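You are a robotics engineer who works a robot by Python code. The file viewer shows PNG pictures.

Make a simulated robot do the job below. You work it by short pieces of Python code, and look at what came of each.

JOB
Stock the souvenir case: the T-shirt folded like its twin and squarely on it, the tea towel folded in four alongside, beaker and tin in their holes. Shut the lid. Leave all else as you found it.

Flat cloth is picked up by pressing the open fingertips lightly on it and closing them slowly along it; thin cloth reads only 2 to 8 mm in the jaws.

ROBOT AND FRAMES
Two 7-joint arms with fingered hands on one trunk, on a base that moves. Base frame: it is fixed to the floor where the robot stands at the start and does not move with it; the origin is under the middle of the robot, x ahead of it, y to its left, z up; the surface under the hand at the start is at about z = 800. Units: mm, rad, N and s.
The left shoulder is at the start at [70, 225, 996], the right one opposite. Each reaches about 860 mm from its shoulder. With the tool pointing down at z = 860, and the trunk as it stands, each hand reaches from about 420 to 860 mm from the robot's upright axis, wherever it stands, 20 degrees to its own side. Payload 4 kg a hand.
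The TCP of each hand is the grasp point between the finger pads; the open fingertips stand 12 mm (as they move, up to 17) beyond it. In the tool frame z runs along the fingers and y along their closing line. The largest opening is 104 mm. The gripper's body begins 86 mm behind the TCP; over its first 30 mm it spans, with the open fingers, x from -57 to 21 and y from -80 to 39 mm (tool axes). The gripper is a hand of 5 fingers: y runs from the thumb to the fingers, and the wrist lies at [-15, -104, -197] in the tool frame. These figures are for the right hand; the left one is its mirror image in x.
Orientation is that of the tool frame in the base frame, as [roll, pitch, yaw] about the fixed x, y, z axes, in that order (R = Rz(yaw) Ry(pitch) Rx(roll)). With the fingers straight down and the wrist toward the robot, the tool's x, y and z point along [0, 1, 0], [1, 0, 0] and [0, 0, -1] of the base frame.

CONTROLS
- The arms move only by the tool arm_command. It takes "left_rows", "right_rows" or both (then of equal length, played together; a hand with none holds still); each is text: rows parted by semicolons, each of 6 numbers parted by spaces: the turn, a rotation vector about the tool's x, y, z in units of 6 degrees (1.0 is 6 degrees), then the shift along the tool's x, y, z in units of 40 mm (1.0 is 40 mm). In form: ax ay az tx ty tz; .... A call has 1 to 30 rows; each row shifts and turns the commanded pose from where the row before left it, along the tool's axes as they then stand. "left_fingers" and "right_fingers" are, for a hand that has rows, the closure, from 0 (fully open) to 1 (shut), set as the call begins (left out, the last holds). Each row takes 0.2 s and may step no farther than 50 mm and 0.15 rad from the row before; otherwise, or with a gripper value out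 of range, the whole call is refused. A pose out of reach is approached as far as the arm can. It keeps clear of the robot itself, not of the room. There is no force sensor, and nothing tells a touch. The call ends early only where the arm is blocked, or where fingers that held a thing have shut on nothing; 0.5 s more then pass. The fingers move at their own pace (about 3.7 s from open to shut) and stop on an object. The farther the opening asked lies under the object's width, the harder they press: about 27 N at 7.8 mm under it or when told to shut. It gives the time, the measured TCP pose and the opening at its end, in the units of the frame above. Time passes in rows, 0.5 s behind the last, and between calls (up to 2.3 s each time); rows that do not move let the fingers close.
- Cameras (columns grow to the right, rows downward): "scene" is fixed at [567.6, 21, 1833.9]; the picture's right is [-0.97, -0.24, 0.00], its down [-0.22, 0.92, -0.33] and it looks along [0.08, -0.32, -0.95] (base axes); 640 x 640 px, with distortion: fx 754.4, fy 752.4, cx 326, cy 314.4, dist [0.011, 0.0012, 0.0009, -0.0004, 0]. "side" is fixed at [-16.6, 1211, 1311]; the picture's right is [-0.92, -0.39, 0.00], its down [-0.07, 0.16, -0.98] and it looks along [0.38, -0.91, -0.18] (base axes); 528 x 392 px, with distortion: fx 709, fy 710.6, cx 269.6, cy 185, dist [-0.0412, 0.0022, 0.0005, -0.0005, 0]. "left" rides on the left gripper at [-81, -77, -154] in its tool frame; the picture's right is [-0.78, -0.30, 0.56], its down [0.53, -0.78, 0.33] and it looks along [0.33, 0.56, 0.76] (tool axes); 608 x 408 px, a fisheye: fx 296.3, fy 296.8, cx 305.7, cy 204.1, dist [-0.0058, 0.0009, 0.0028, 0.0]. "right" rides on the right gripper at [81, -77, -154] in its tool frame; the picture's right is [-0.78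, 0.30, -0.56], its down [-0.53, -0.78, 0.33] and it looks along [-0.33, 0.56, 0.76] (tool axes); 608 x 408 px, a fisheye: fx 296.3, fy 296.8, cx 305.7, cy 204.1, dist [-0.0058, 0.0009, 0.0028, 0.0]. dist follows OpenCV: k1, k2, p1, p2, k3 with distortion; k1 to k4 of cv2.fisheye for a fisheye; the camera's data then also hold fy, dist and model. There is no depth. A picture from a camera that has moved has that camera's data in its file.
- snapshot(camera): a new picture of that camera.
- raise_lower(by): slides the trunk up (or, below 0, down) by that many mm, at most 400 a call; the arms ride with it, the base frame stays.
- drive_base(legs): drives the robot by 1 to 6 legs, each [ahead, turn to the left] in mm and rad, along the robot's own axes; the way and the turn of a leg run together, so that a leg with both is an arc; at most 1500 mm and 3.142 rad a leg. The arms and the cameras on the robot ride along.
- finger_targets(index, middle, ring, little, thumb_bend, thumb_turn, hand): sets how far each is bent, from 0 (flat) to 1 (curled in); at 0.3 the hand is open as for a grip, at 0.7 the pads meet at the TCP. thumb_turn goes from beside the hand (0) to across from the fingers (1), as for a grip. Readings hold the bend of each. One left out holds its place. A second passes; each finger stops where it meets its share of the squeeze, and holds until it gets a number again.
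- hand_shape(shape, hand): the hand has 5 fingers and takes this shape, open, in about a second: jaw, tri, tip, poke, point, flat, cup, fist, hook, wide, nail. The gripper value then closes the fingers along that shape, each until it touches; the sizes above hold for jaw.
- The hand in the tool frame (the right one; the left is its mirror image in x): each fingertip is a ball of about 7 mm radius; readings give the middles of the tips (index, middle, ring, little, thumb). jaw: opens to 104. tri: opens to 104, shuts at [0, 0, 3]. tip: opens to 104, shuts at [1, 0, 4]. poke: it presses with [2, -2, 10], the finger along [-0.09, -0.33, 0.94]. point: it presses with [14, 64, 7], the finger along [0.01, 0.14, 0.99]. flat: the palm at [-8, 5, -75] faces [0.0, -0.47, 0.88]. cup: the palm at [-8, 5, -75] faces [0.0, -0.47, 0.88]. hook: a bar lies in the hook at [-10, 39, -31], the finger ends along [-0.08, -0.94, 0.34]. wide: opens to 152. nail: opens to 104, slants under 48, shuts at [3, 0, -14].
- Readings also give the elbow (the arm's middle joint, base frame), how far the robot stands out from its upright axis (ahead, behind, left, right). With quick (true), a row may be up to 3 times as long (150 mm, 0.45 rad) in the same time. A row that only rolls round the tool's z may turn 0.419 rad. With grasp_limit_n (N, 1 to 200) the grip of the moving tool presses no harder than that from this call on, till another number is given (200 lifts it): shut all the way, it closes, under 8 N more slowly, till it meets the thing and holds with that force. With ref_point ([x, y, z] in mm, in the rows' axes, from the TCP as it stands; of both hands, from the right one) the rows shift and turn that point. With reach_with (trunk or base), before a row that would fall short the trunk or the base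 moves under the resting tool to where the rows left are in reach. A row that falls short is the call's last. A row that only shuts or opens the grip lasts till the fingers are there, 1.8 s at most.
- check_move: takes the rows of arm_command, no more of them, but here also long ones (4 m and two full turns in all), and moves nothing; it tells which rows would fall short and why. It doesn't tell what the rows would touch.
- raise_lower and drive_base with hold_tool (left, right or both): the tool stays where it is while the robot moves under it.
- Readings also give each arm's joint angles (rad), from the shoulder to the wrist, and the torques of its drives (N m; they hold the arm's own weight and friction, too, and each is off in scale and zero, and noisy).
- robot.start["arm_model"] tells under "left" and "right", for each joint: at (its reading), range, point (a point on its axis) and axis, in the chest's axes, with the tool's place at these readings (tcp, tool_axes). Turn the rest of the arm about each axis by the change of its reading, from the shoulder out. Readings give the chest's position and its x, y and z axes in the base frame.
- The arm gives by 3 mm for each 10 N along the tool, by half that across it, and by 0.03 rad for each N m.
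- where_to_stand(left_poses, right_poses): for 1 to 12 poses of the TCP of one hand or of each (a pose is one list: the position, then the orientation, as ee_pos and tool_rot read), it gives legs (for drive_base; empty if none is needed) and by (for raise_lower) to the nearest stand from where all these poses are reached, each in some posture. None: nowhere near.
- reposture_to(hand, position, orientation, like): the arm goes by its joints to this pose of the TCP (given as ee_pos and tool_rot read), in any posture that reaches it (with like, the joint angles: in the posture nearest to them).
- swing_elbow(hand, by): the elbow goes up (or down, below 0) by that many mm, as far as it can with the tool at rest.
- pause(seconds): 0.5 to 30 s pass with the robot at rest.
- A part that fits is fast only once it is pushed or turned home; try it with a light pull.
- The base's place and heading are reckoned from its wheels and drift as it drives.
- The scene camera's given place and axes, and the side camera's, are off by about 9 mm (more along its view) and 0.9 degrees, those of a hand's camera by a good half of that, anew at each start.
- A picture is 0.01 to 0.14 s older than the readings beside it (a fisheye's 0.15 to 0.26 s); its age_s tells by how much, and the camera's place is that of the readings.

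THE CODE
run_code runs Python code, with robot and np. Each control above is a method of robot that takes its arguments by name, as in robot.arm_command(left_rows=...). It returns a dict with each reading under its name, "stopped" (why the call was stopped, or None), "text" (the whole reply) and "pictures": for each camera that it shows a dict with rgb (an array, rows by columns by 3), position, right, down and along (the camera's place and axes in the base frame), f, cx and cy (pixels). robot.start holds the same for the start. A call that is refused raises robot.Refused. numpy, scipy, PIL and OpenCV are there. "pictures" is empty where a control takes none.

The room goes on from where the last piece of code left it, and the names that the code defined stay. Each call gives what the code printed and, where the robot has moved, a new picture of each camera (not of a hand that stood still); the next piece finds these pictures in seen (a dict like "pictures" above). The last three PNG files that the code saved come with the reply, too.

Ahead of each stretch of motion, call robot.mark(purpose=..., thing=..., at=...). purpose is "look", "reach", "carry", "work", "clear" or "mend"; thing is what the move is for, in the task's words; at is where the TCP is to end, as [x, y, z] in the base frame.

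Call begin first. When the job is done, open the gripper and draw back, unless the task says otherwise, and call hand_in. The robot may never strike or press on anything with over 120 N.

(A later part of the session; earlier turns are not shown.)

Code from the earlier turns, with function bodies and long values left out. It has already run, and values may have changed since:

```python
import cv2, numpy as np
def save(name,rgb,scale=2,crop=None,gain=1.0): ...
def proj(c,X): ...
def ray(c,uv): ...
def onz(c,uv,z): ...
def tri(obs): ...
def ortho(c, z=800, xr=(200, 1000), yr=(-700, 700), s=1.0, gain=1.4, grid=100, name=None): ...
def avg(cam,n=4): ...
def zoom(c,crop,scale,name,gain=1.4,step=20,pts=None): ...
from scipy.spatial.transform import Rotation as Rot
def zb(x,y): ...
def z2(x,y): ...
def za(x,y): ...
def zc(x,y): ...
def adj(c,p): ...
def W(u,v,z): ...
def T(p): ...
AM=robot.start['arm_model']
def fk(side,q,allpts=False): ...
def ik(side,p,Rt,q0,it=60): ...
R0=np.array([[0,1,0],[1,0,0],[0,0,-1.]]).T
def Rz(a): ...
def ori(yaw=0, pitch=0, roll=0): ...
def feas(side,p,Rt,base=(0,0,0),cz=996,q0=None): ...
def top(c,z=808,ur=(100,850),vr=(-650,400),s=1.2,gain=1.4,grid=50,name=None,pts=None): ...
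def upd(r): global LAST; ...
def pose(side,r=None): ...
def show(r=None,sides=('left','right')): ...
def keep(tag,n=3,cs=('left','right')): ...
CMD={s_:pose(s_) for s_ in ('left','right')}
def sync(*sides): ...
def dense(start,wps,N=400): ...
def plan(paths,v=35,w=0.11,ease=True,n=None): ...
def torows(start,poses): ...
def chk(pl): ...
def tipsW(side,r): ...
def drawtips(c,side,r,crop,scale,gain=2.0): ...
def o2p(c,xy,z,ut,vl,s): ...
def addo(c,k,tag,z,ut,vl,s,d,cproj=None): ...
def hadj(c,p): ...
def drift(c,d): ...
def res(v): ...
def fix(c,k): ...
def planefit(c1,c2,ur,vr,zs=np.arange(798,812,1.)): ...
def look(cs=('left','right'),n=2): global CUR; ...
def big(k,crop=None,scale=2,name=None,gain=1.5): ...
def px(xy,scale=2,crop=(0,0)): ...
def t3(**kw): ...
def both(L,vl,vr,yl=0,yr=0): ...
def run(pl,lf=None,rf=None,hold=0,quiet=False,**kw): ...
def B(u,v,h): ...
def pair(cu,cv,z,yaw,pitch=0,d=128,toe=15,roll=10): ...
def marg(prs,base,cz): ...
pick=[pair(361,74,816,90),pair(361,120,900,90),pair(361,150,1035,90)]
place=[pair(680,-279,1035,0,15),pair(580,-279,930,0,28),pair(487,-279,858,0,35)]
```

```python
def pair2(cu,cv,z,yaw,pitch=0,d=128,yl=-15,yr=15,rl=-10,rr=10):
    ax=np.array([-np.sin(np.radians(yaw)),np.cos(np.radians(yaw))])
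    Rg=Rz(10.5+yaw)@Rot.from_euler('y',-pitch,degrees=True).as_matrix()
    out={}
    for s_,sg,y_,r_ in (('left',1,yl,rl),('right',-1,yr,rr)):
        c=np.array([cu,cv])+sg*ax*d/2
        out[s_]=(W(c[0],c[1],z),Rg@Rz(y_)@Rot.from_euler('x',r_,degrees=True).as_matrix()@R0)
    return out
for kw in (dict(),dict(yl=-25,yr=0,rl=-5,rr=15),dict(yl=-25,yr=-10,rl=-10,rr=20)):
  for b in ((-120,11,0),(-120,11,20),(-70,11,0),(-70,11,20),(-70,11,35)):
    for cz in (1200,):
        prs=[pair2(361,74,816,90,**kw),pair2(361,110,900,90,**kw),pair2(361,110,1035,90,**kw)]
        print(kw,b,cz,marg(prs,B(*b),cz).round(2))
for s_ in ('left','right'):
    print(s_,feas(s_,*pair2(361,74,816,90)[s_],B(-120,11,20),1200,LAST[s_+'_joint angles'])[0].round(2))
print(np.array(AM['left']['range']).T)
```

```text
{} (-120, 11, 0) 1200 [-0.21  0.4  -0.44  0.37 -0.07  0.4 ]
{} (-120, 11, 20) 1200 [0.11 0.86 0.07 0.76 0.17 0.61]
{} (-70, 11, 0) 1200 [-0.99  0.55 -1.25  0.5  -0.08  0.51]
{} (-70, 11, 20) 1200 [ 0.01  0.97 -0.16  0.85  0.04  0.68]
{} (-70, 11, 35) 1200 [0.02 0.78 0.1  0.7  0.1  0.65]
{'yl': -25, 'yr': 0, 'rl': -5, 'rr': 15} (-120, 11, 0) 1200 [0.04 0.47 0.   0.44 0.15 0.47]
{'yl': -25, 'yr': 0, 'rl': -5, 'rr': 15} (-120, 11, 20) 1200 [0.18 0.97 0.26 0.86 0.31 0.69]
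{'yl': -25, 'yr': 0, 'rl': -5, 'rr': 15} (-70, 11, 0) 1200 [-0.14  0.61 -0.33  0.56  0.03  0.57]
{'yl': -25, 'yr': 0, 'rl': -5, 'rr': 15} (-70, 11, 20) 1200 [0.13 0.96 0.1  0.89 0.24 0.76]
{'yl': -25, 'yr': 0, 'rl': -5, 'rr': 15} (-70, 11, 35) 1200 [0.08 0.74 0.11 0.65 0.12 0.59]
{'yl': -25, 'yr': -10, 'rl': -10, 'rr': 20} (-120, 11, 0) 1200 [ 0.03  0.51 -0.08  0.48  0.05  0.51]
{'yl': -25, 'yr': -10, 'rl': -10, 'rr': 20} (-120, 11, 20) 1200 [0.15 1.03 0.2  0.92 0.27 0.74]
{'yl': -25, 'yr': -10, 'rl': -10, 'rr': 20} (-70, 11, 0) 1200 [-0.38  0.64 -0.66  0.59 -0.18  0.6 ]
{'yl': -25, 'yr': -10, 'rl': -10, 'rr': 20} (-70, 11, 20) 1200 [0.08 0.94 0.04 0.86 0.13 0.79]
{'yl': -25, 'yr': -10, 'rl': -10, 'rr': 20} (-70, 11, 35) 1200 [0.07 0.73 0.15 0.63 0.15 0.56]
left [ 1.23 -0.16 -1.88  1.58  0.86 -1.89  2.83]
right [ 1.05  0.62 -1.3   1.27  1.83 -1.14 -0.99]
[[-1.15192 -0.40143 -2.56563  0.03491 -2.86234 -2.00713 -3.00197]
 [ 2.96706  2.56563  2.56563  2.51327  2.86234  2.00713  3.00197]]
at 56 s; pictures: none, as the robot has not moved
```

```python
def spheres(side,p,R,elbow=None,op=36):
    m=1 if side=='right' else -1
    L=[((81,-77,-154),27),((45,-80,-150),16),((-15,-104,-197),55),((-15,-75,-158),45),((-15,-50,-125),42),((-3,-22,-98),26),((-32,-22,-98),26),((3,12,-85),20),((-17,12,-85),20),((-38,12,-85),20),
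       ((8,op*0.4+28,-50),13),((-42,op*0.4+25,-55),13),((6,op,4),8),((-27,op,0),8),((-43,op,-12),8),((6,op+10,-22),11),((-27,op+10,-22),11),((0,-op,3),8),((3,-op*.6-20,-40),14),((5,-45,-80),20)]
    S=[(p+R@np.array([m*a[0],a[1],a[2]]),r) for a,r in L]
    if elbow is not None:
        w=S[2][0]; S+=[(w+(elbow-w)*t,52) for t in (.2,.4,.6,.8,1)]
    return S
def clear(pr,base=None,cz=1196,op=36):
    S={}
    for s_ in pr:
        el=None
        if base is not None:
            q,e,m,pts=feas(s_,*pr[s_],base,cz,LAST[s_+'_joint angles']); el=Rz(base[2])@pts[3]+np.array([base[0],base[1],cz])
        S[s_]=spheres(s_,*pr[s_],el,op)
    return min((round(float(np.linalg.norm(a-b)-ra-rb)),i,j) for i,(a,ra) in enumerate(S['left']) for j,(b,rb) in enumerate(S['right']))
for kw in (dict(yl=-22,yr=5,rl=-8,rr=14),dict(yl=-22,yr=10,rl=-8,rr=14),dict(yl=-22,yr=15,rl=-8,rr=15),dict(yl=-20,yr=20,rl=-10,rr=15)):
    prs=[pair2(363,74,816,90,d=122,**kw),pair2(363,110,900,90,d=122,**kw),pair2(363,110,1035,90,d=122,**kw)]
    print(kw,marg(prs,B(-120,11,22),1196).round(2),clear(prs[0],B(-120,11,22)))
    prs=[pair2(680,-279,1035,0,15,d=122,**kw),pair2(580,-279,930,0,28,d=122,**kw),pair2(487,-279,858,0,35,d=122,**kw)]
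    print('    ',marg(prs,B(-45,0,-15),1196).round(2),clear(prs[0],B(-45,0,-15)))
```

```text
{'yl': -22, 'yr': 5, 'rl': -8, 'rr': 14} [0.16 0.94 0.23 0.83 0.28 0.66] (9, 0, 0)
     [0.52 0.82 0.62 1.02 0.58 0.79] (9, 0, 0)
{'yl': -22, 'yr': 10, 'rl': -8, 'rr': 14} [0.16 0.87 0.23 0.77 0.28 0.61] (16, 0, 0)
     [0.52 0.75 0.62 1.05 0.58 0.82] (16, 0, 0)
{'yl': -22, 'yr': 15, 'rl': -8, 'rr': 15} [0.16 0.79 0.23 0.7  0.28 0.56] (26, 0, 0)
     [0.52 0.63 0.62 1.1  0.58 0.85] (26, 0, 0)
{'yl': -20, 'yr': 20, 'rl': -10, 'rr': 15} [0.14 0.73 0.18 0.65 0.26 0.51] (35, 0, 0)
     [0.54 0.5  0.63 1.14 0.59 0.88] (35, 0, 0)
at 56 s; pictures: none, as the robot has not moved
```

```python
KW=dict(yl=-22,yr=22,rl=-10,rr=10,d=122)
robot.mark(purpose='reach',thing='T-shirt',at=list(W(302,74,816)))
upd(robot.drive_base(legs=[[0,np.radians(22)]],hold_tool='left')); sync(); show()
g=pair2(361.5,74,870,90,2,**KW)
mid={'left':(W(335,150,925),ori(35,0,-5)),'right':(W(440,95,925),ori(70,0,8))}
pl=plan({s_:[mid[s_],g[s_]] for s_ in g},v=35,w=0.12)
print(len(pl['left']),chk(pl))
bb=(*LAST['robot x, y, heading'][:2],np.degrees(LAST['robot x, y, heading'][2]))
print([clear({s_:pl[s_][i] for s_ in pl},bb) for i in range(0,len(pl['left']),2)])
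```

```text
t 60.0 stopped None base [-116.3, -8.9, 0.583] chest [-118.0, -11.3, 1195.3]
left uvz [408.6 228.7 946.3] yaw/pitch/roll [ 0.3 -5.2  0.3] w 48.0 q [1.641, 0.372, -1.791, 1.646, 1.134, -1.047, 1.044]
    tips [[-6.5, 30.8, 3.9], [10.7, 31.2, 2.9], [27.8, 30.5, 0.3], [43.2, 32.9, -11.9], [0.0, -31.7, 2.1]] tq [17.03, -0.01, 6.83, -0.6, -0.55, 0.17, 0.17]
right uvz [407.8 119.5 946.2] yaw/pitch/roll [22.4 -5.1  0.2] w 47.0 q [1.264, 0.644, -1.344, 1.967, 0.826, -1.532, 1.265]
    tips [[6.3, 31.1, 3.8], [-11.5, 31.0, 3.7], [-27.8, 31.2, -0.3], [-43.5, 32.8, -12.8], [0.3, -30.9, 2.5]] tq [14.18, 0.8, 7.16, 1.31, -0.59, 0.17, -0.04]
16 every row is in reach
left fingertips at the last pose, as now bent (base frame): [[295.0, 157.0, 868.0], [278.0, 160.0, 866.0], [261.0, 164.0, 867.0], [245.0, 169.0, 876.0], [276.0, 96.0, 866.0]]
right fingertips at the last pose, as now bent (base frame): [[379.0, 172.0, 868.0], [393.0, 182.0, 866.0], [408.0, 191.0, 867.0], [421.0, 201.0, 876.0], [418.0, 123.0, 866.0]]
[(-27, 0, 1), (-38, 0, 0), (-34, 0, 0), (-17, 0, 0), (-2, 0, 0), (9, 0, 0), (20, 0, 0), (26, 0, 0)]
at 60 s; pictures: scene, right, side
```

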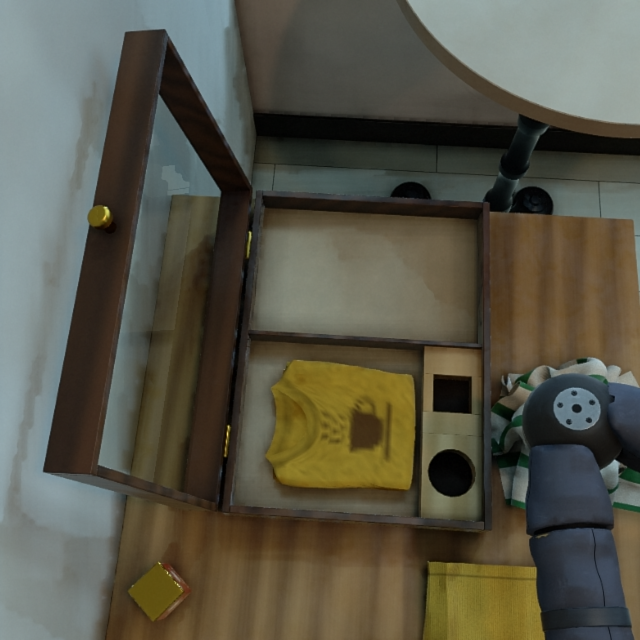

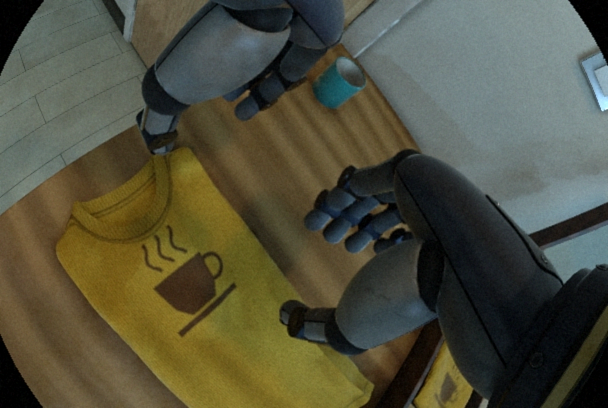

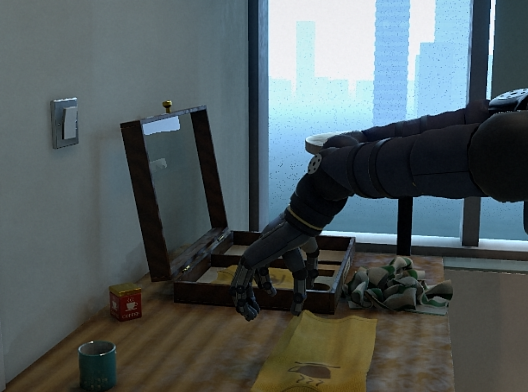

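```python
print(LAST['text'])
look(('left','right','side'))
print(T(CUR['left']['position']).round(0),T(CUR['right']['position']).round(0))
big('left'); big('side',(200,60,460,330),4)
```

```text
clock: 60.0
left_ee_pos: [360.1, 299.3, 946.3]
left_tool_rot: [-3.051, -0.005, 1.759]
left_width: 48.0
left_shape: jaw
left_bend: [0.52, 0.52, 0.52, 0.52, 0.51, 1.0]
left_fingertips: [[-6.5, 30.8, 3.9], [10.7, 31.2, 2.9], [27.8, 30.5, 0.3], [43.2, 32.9, -11.9], [0.0, -31.7, 2.1]]
left_joint angles: [1.641, 0.372, -1.791, 1.646, 1.134, -1.047, 1.044]
left_joint torques: [17.03, -0.01, 6.83, -0.6, -0.55, 0.17, 0.17]
left_elbow: [23.0, 473.0, 1213.0]
right_ee_pos: [379.2, 191.8, 946.2]
right_tool_rot: [-3.053, -0.003, 2.145]
right_width: 47.0
right_shape: jaw
right_bend: [0.52, 0.52, 0.52, 0.52, 0.51, 1.0]
right_fingertips: [[6.3, 31.1, 3.8], [-11.5, 31.0, 3.7], [-27.8, 31.2, -0.3], [-43.5, 32.8, -12.8], [0.3, -30.9, 2.5]]
right_joint angles: [1.264, 0.644, -1.344, 1.967, 0.826, -1.532, 1.265]
right_joint torques: [14.18, 0.8, 7.16, 1.31, -0.59, 0.17, -0.04]
right_elbow: [385.0, -169.0, 1116.0]
trunk travel left (down, up): [-690.0, 250.0]
robot x, y, heading: [-116.3, -8.9, 0.583]
stands out: [640.0, 270.0, 400.0, 480.0]
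chest position: [-118.0, -11.3, 1195.3]
chest axes: [[0.8361, 0.5486, -0.0003], [-0.5486, 0.8361, 0.0001], [0.0003, 0.0, 1.0]]
[ 339.  143. 1112.] [ 322.  174. 1099.]
at 60 s; pictures: left.png, side.png
```

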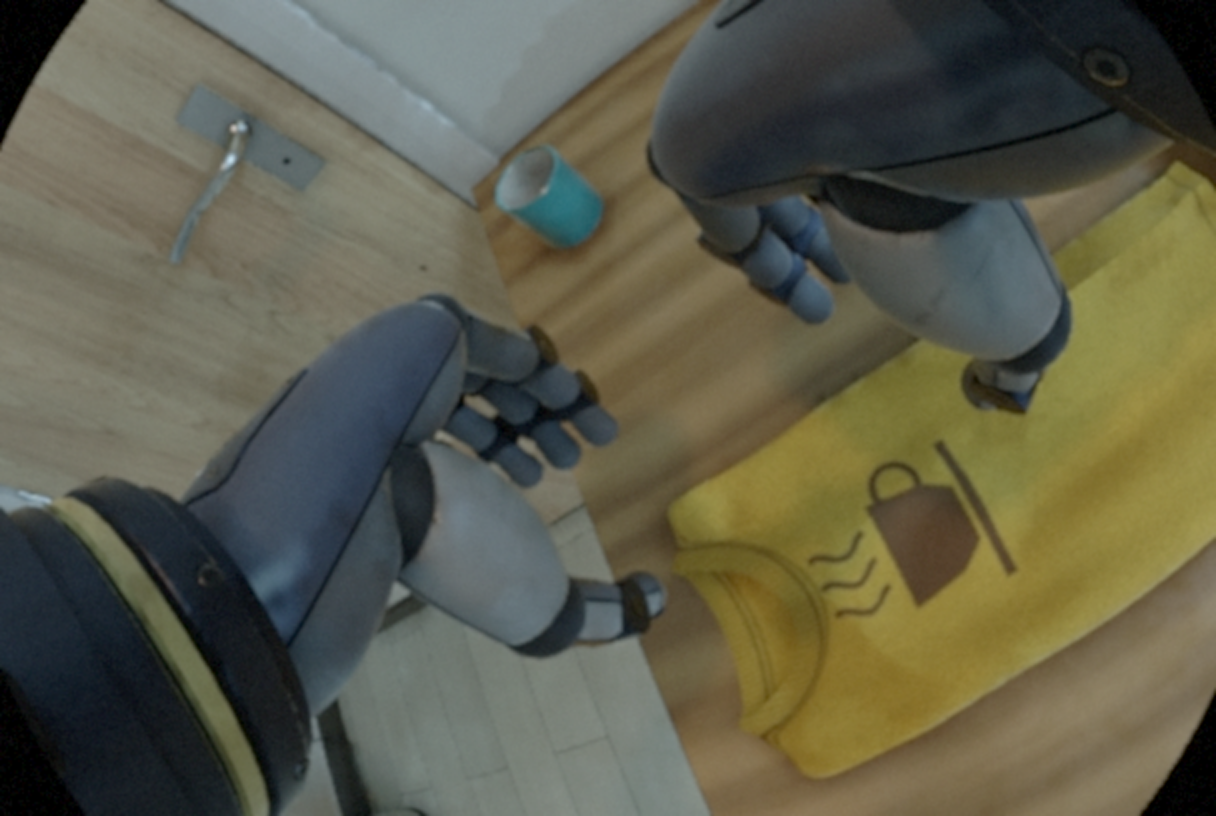

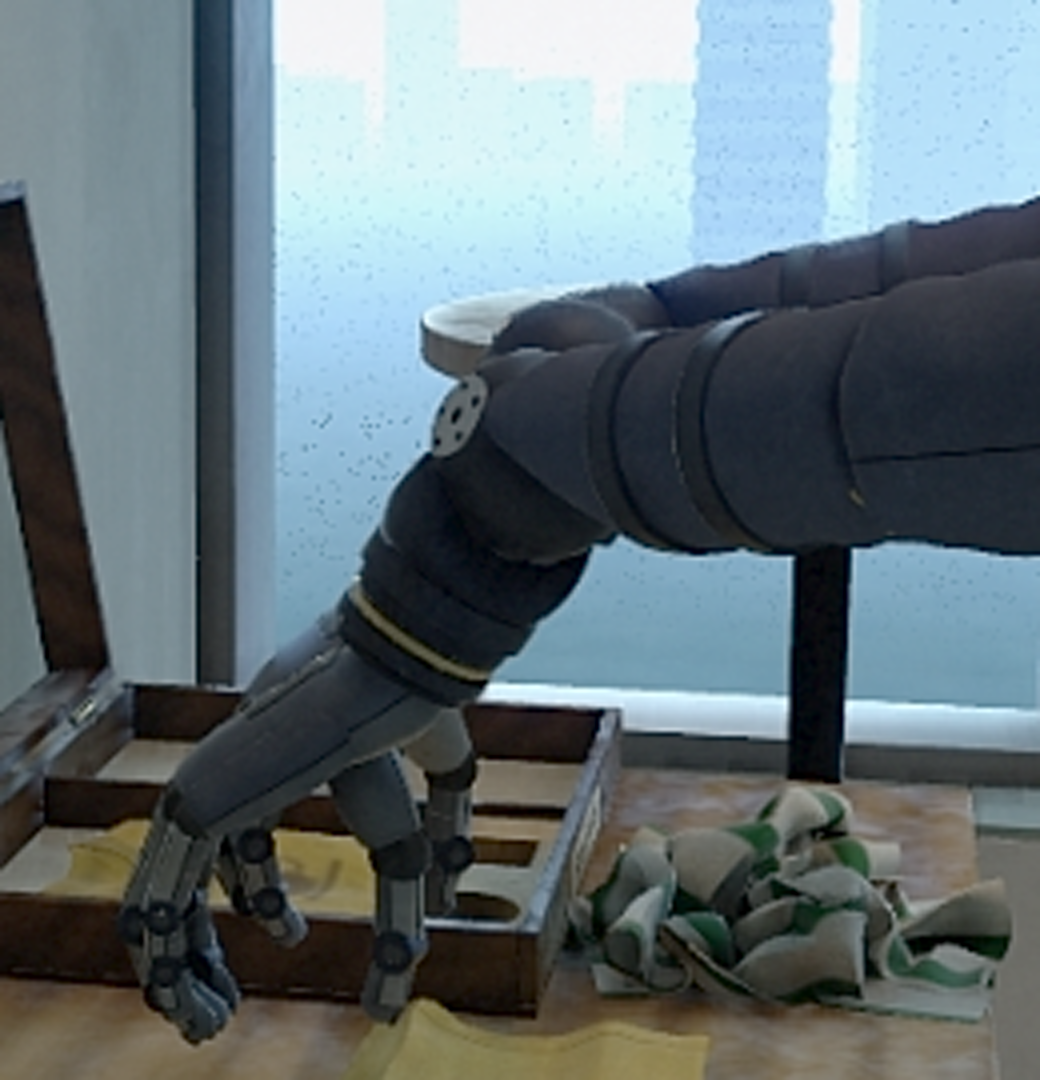

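```python
L0=CMD['left']
for rm1 in [(W(404,85,905),ori(26,-2,6)),(W(400,95,895),ori(24,-2,8)),(W(405,100,900),ori(25,0,12))]:
    pl=plan({'left':[(W(404,228,948),ori(2,-4,-4)),(W(335,160,925),ori(35,0,-10)),g['left']],'right':[rm1,(W(440,70,885),ori(80,0,12)),g['right']]},v=32,w=0.12)
    print(len(pl['left']),[clear({s_:pl[s_][i] for s_ in pl})[0] for i in range(0,len(pl['left']),1)])
print(clear(CMD))
```

```text
18 [-23, -4, 17, 23, 27, 30, 32, 36, 41, 47, 54, 56, 51, 44, 37, 31, 28, 27]
18 [-21, -3, 17, 23, 26, 29, 31, 35, 40, 47, 53, 57, 52, 45, 38, 32, 28, 27]
18 [-23, -9, 16, 24, 29, 32, 35, 39, 44, 49, 54, 57, 52, 45, 38, 32, 28, 27]
(-22, 0, 1)
at 60 s; pictures: none, as the robot has not moved
```

```python
pl=plan({'left':[(W(404,228,948),ori(2,-4,-4)),(W(335,160,925),ori(35,0,-10)),g['left']],'right':[(W(400,92,897),ori(24,-2,8)),(W(440,70,885),ori(80,0,12)),g['right']]},v=32,w=0.12)
c=chk(pl); print(c)
assert c.startswith('every row')
run(pl,lf=0.42,rf=0.42)
look(); 
pts=[T(t) for s_ in ('left','right') for t in tipsW(s_,LAST)]
top(CUR['left'],808,(220,520),(-150,350),2.6,grid=20,name='a.png',pts=pts)
top(CUR['right'],808,(220,520),(-150,350),2.6,grid=20,name='b.png',pts=pts)
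```

```text
every row is in reach
left fingertips at the last pose, as now bent (base frame): [[294.0, 157.0, 868.0], [278.0, 160.0, 866.0], [261.0, 164.0, 867.0], [245.0, 169.0, 876.0], [276.0, 96.0, 866.0]]
right fingertips at the last pose, as now bent (base frame): [[379.0, 172.0, 868.0], [393.0, 181.0, 866.0], [408.0, 191.0, 867.0], [421.0, 201.0, 876.0], [418.0, 123.0, 866.0]]
t 64.2 stopped None base [-116.3, -8.9, 0.582] chest [-118.1, -11.1, 1195.4]
left uvz [300.3  73.6 870.3] yaw/pitch/roll [68.   1.7 -9.2] w 59.0 q [1.269, -0.171, -1.758, 1.669, 0.808, -2.005, 2.646]
    tips [[-6.0, 36.4, 3.1], [10.8, 37.4, 3.0], [28.5, 38.2, -0.2], [42.3, 40.3, -12.4], [0.3, -37.8, 3.4]] tq [14.35, -2.33, 4.9, 1.33, -0.46, -0.57, 0.07]
right uvz [422.8  73.5 870. ] yaw/pitch/roll [112.    1.9   9.2] w 58.2 q [1.133, 0.723, -1.293, 1.388, 1.916, -1.229, -1.019]
    tips [[5.4, 37.4, 4.4], [-11.1, 36.9, 3.5], [-27.5, 37.4, -0.7], [-42.6, 39.3, -12.6], [0.0, -37.6, 2.7]] tq [16.09, 1.81, 7.16, 1.97, 0.7, 0.36, -0.01]
   err left [-0.2 -0.4  0.3] [-0.17  0.06  0.01]
   err right [ 0.3 -0.5  0. ] [ 0.08 -0.04 -0.01]
at 64 s; pictures: scene, right, left, side, a.png, b.png
```

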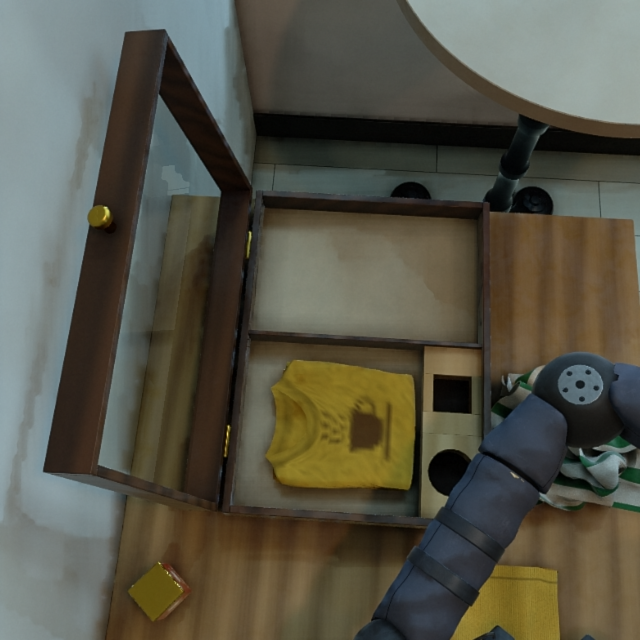

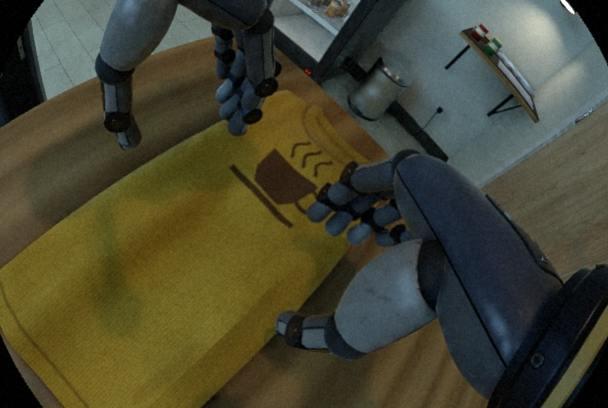

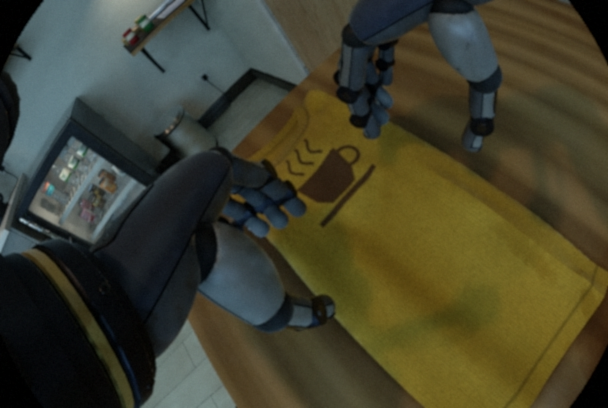

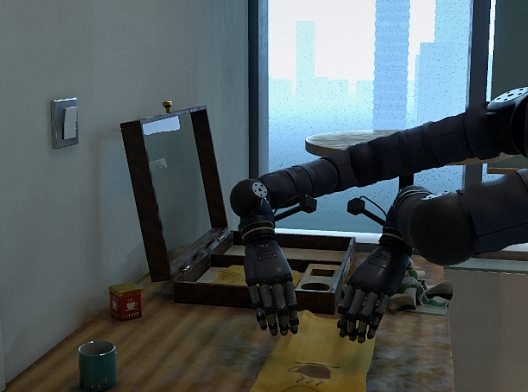

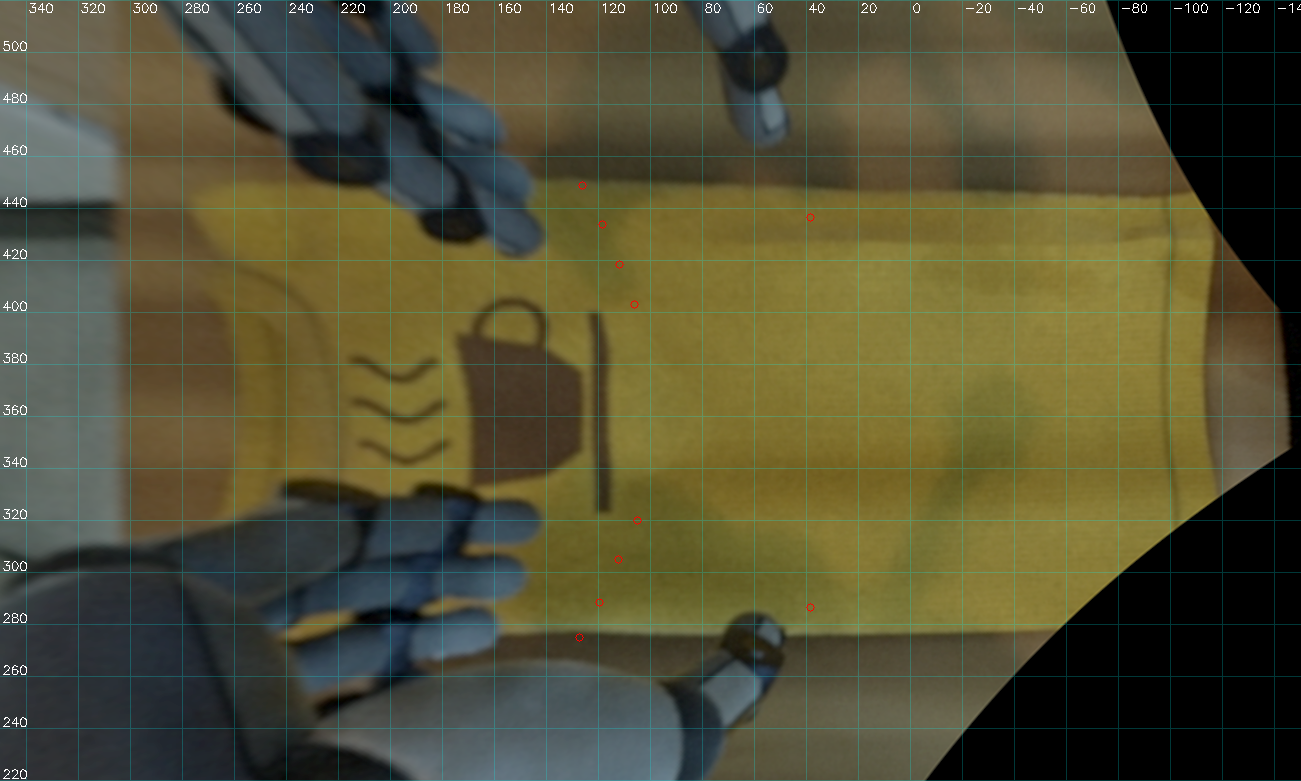

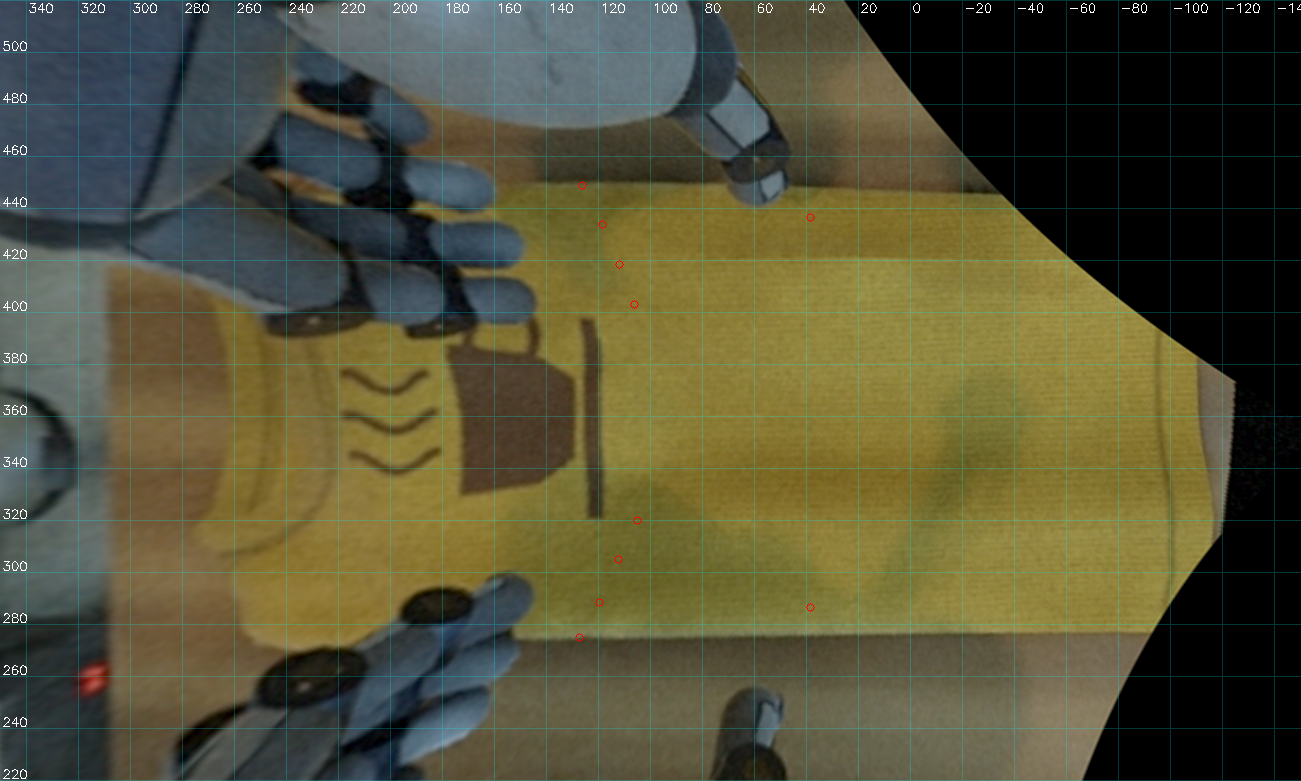

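```python
KW=dict(yl=-22,yr=22,rl=-10,rr=10,d=119)
def PP(L,**kw): 
    k=dict(KW); k.update(kw)
    prs=[pair2(*a,**k) for a in L]; return {s_:[p[s_] for p in prs] for s_ in ('left','right')}
print(chk(plan(PP([(361.5,76,813.5,90,2),(361.5,101,813.5,90,2),(361.5,135,880,90,0),(361.5,200,970,90,0),(361.5,200,1035,90,0)]),v=25)))
```

```text
every row is in reach
left fingertips at the last pose, as now bent (base frame): [[274.0, 287.0, 1032.0], [257.0, 290.0, 1030.0], [241.0, 294.0, 1030.0], [225.0, 300.0, 1040.0], [253.0, 214.0, 1032.0]]
right fingertips at the last pose, as now bent (base frame): [[352.0, 301.0, 1032.0], [366.0, 310.0, 1029.0], [380.0, 320.0, 1030.0], [393.0, 331.0, 1040.0], [397.0, 241.0, 1032.0]]
at 64 s; pictures: scene, side
```

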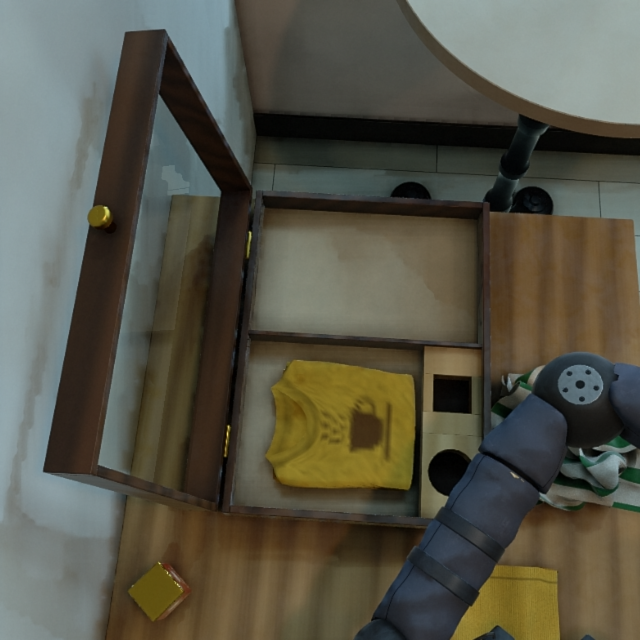

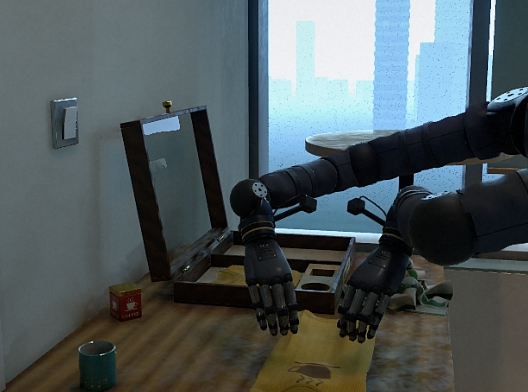

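```python
run(plan(PP([(361.5,76,826,90,2),(361.5,76,812,90,2)]),v=14))
look(); big('left'); big('right')
```

```text
t 65.8 stopped None base [-116.3, -8.9, 0.582] chest [-119.6, -12.0, 1195.3]
left uvz [301.6  75.6 815.5] yaw/pitch/roll [67.9  1.8 -9.4] w 58.8 q [1.03, -0.141, -1.705, 1.58, 0.513, -2.004, 2.501]
    tips [[-6.0, 36.4, 3.1], [10.8, 37.4, 3.0], [27.2, 37.9, -0.2], [42.3, 40.3, -12.4], [0.1, -36.7, 3.3]] tq [10.38, -4.12, 3.0, 1.65, 0.19, 0.04, 0.01]
right uvz [420.2  76.2 815.6] yaw/pitch/roll [112.   2.   9.] w 59.2 q [1.052, 0.675, -1.312, 1.297, 1.897, -1.166, -1.114]
    tips [[5.4, 37.4, 4.4], [-11.0, 35.9, 3.1], [-28.2, 36.0, 0.5], [-42.6, 39.3, -12.6], [-0.5, -39.2, 2.7]] tq [13.05, 2.58, 4.52, 1.93, -0.04, 0.34, -0.08]
   err left [-0.4 -0.4  3.5] [-0.1  -0.13 -0.09]
   err right [-0.8  0.2  3.6] [ 0.27 -0.12 -0.03]
at 66 s; pictures: scene, right, left, side, left.png, right.png
```

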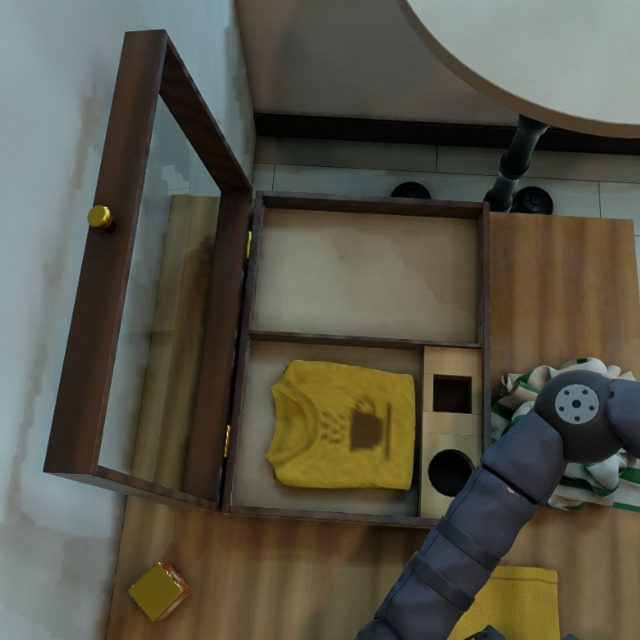

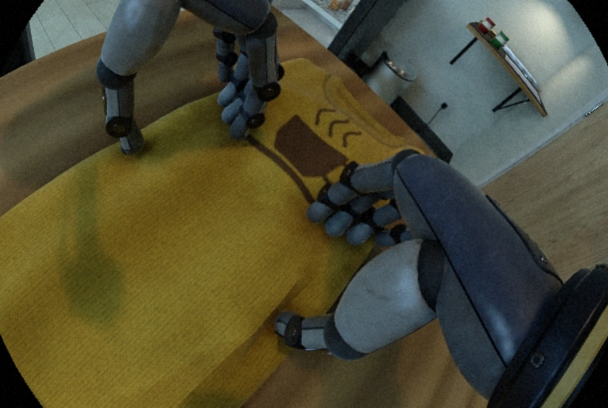

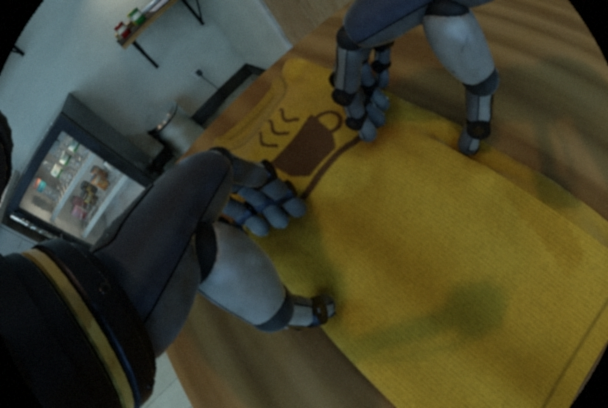

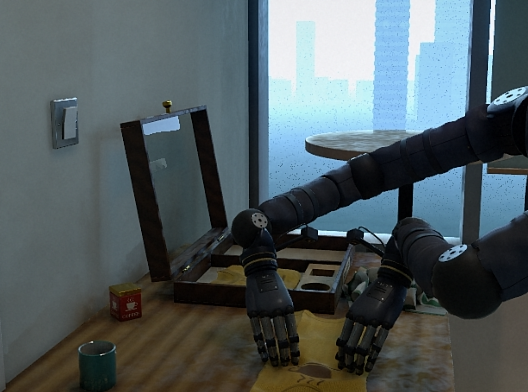

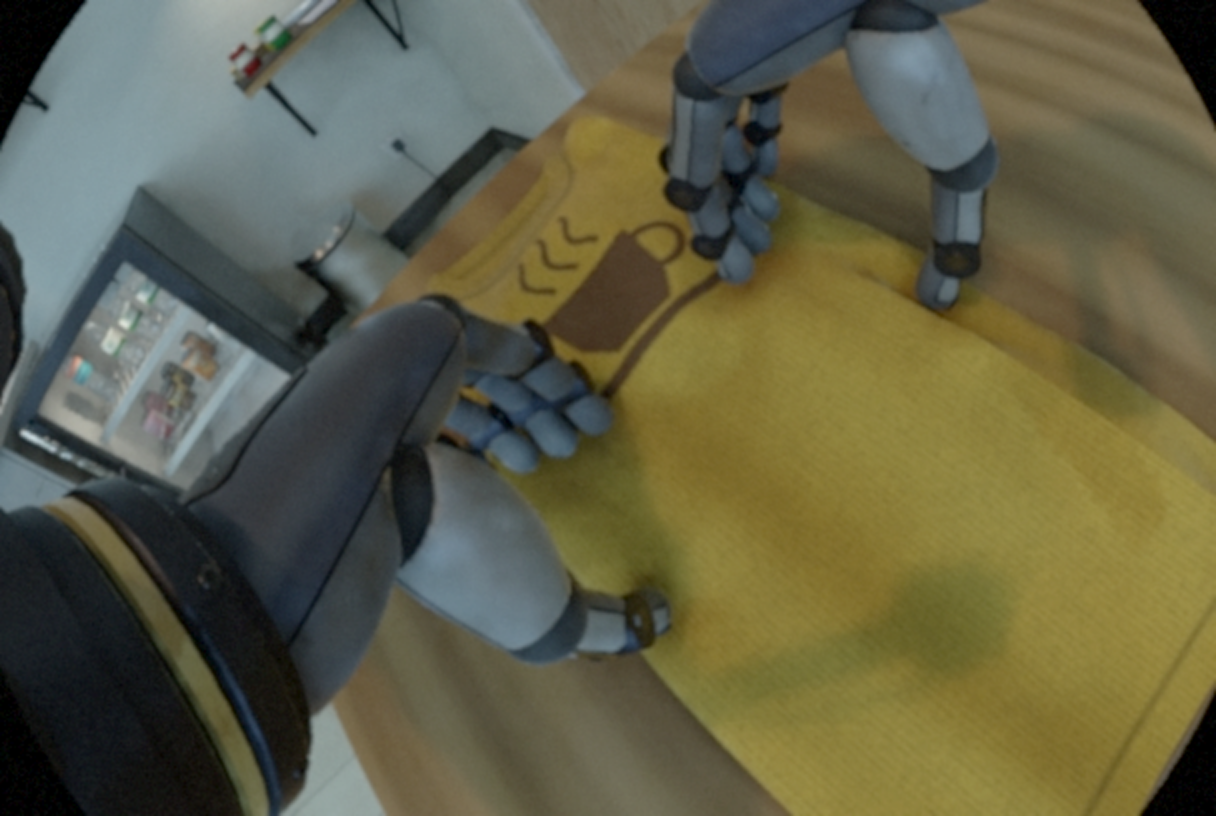

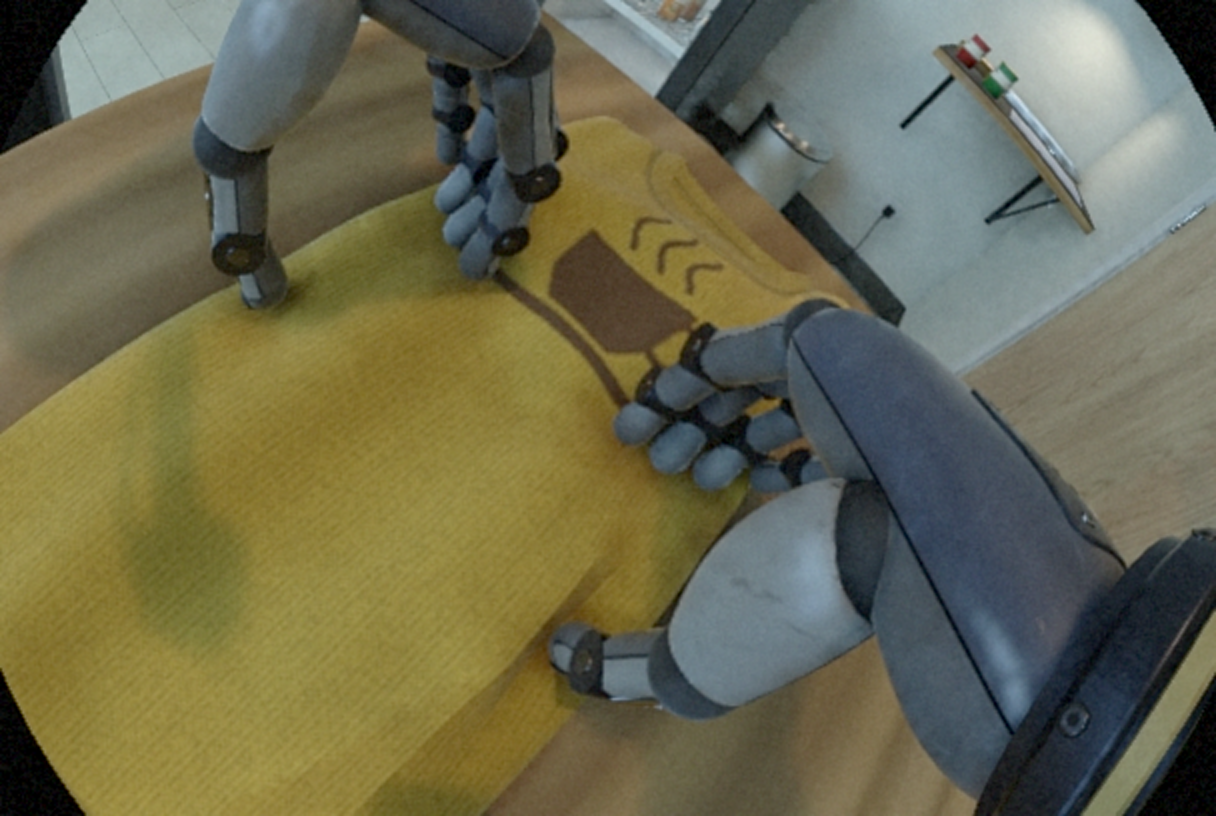

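```python
robot.mark(purpose='work',thing='T-shirt, folded in half',at=list(W(302,200,1035)))
run(plan(PP([(361.5,90,812,90,1)]),n=10,ease=False),lf=1,rf=1,hold=3)
look(); big('left'); big('right')
```

```text
t 69.0 stopped None base [-116.3, -8.9, 0.582] chest [-119.8, -11.7, 1195.5]
left uvz [303.3  91.1 816.7] yaw/pitch/roll [67.8  1.4 -9.8] w 1.0 q [1.016, -0.089, -1.676, 1.621, 0.476, -2.002, 2.47]
    tips [[-5.9, 3.8, 4.8], [10.8, 5.0, 3.9], [27.9, 1.0, 0.2], [42.6, 2.1, -12.3], [-1.0, -15.6, 2.6]] tq [8.59, -4.11, 2.28, 1.93, 0.84, 0.16, -0.07]
right uvz [419.   91.1 816.4] yaw/pitch/roll [112.    1.3   9.3] w 0.0 q [1.066, 0.634, -1.319, 1.276, 1.878, -1.169, -1.084]
    tips [[6.4, 2.1, 3.3], [-11.1, 5.2, 3.0], [-26.8, 0.7, -0.3], [-42.3, 1.9, -12.3], [0.3, -14.0, 3.8]] tq [13.78, 3.51, 4.41, 0.23, -0.56, 0.48, -0.18]
   err left [1.3 1.1 4.7] [ 0.42 -0.26 -0.21]
   err right [-2.   1.1  4.4] [ 0.48 -0.1  -0.03]
at 70 s; pictures: scene, right, left, side, left.png, right.png
```

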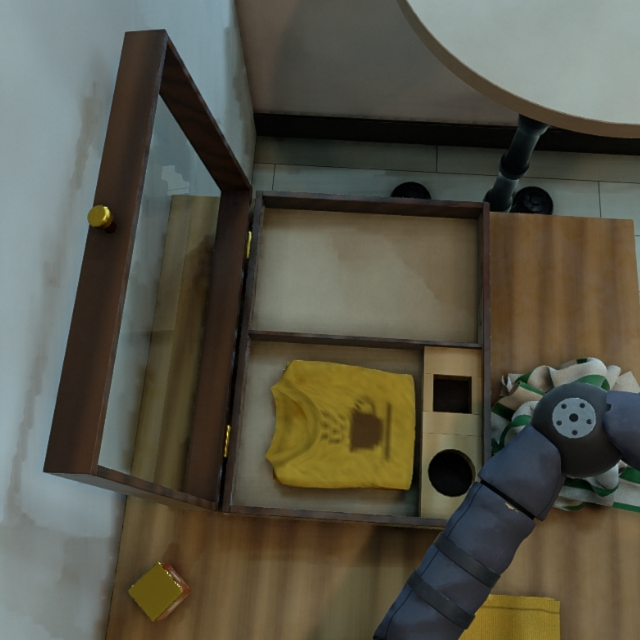

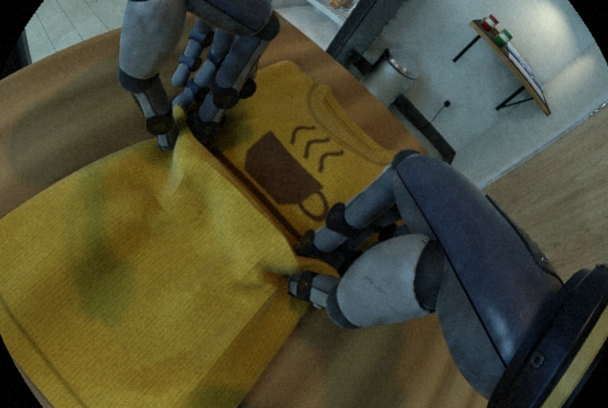

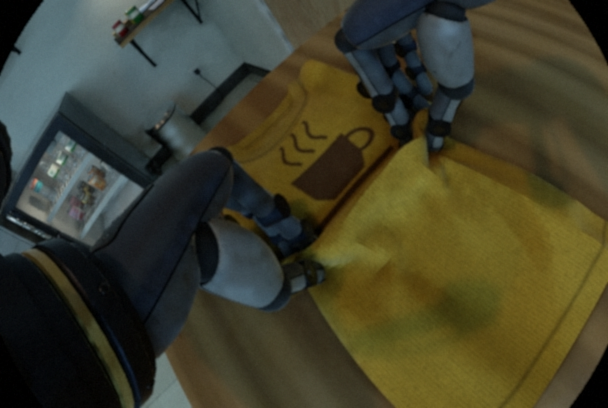

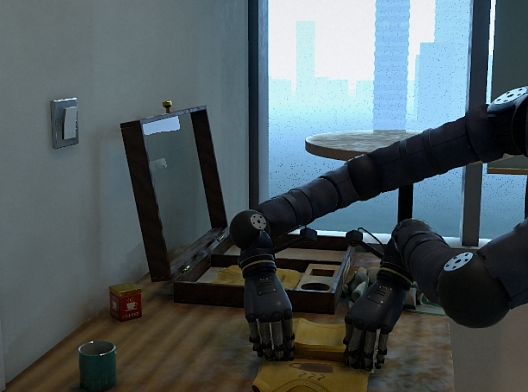

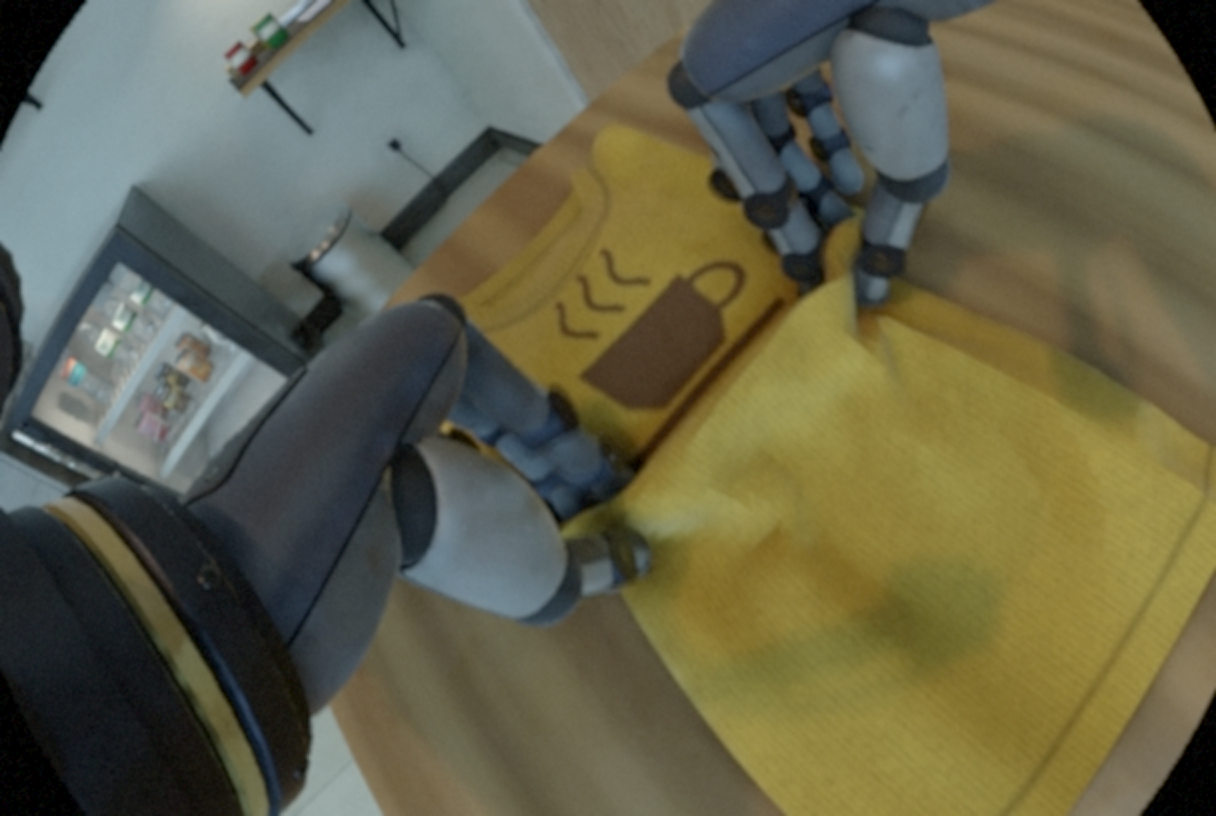

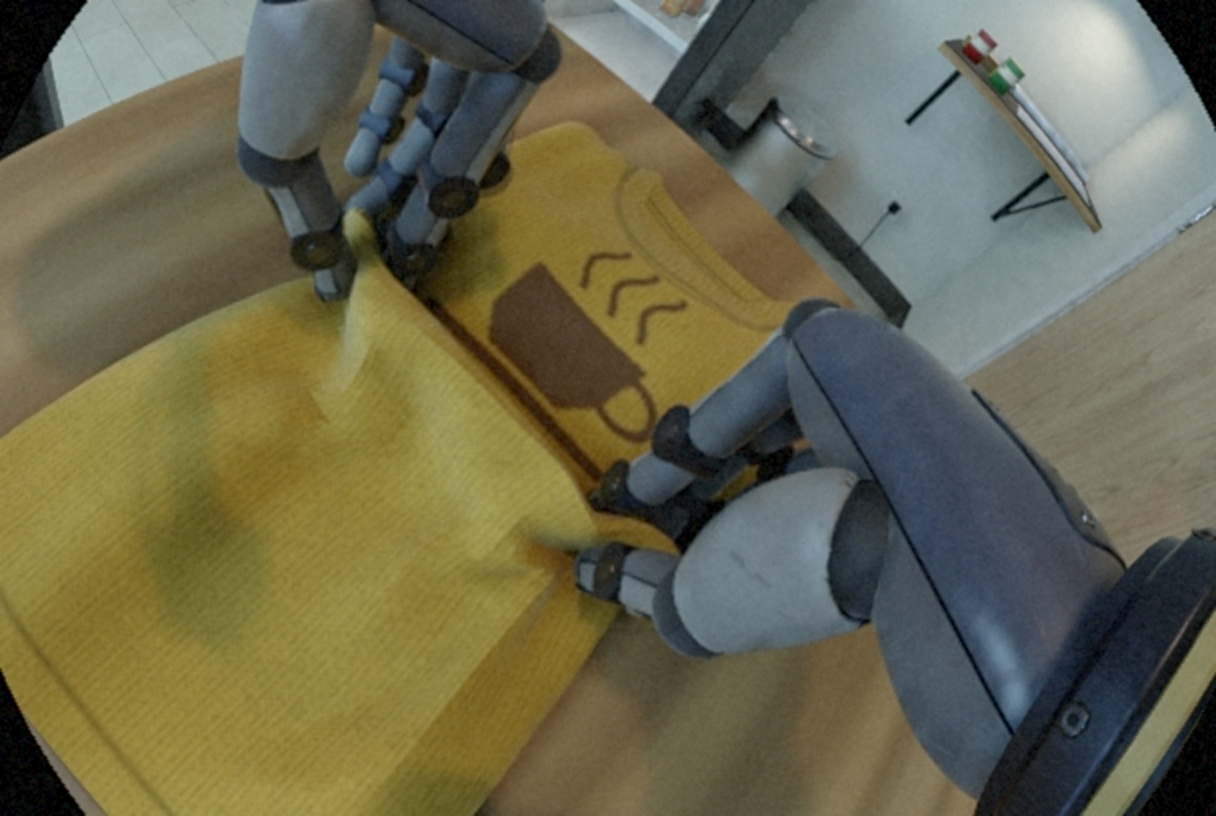

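```python
run(plan(PP([(361.5,96,835,90,0),(361.5,150,910,90,0)],d=120),v=15))
look(('left','right','side')); big('left'); big('right'); big('side',(200,170,460,392),4)
```

```text
t 72.2 stopped None base [-116.3, -8.9, 0.582] chest [-118.0, -11.5, 1194.9]
left uvz [301.9 149.8 910.5] yaw/pitch/roll [ 67.9   0.1 -10. ] w 0.0 q [1.361, 0.077, -1.684, 1.887, 0.852, -1.99, 2.585]
    tips [[-6.3, 2.5, 3.9], [6.1, 3.6, 4.0], [27.2, 0.5, 0.2], [42.6, 2.1, -12.3], [-0.9, -15.1, 3.5]] tq [14.92, -1.04, 5.48, 0.91, -0.07, -0.67, -0.03]
right uvz [420.7 149.2 910.2] yaw/pitch/roll [1.12e+02 1.00e-01 9.80e+00] w 0.0 q [1.244, 0.527, -1.306, 1.279, 1.874, -1.274, -0.876]
    tips [[6.6, 3.8, 4.3], [-12.0, 3.0, 2.7], [-26.3, -3.2, -1.2], [-42.3, 1.9, -12.3], [0.9, -13.3, 4.0]] tq [17.77, 1.43, 7.27, 1.68, 0.41, 0.55, -0.15]
   err left [ 0.4 -0.2  0.5] [ 0.09  0.01 -0.09]
   err right [-0.8 -0.8  0.2] [ 0.18 -0.12  0.  ]
at 72 s; pictures: scene, right, left, side, left.png, right.png, side.png
```

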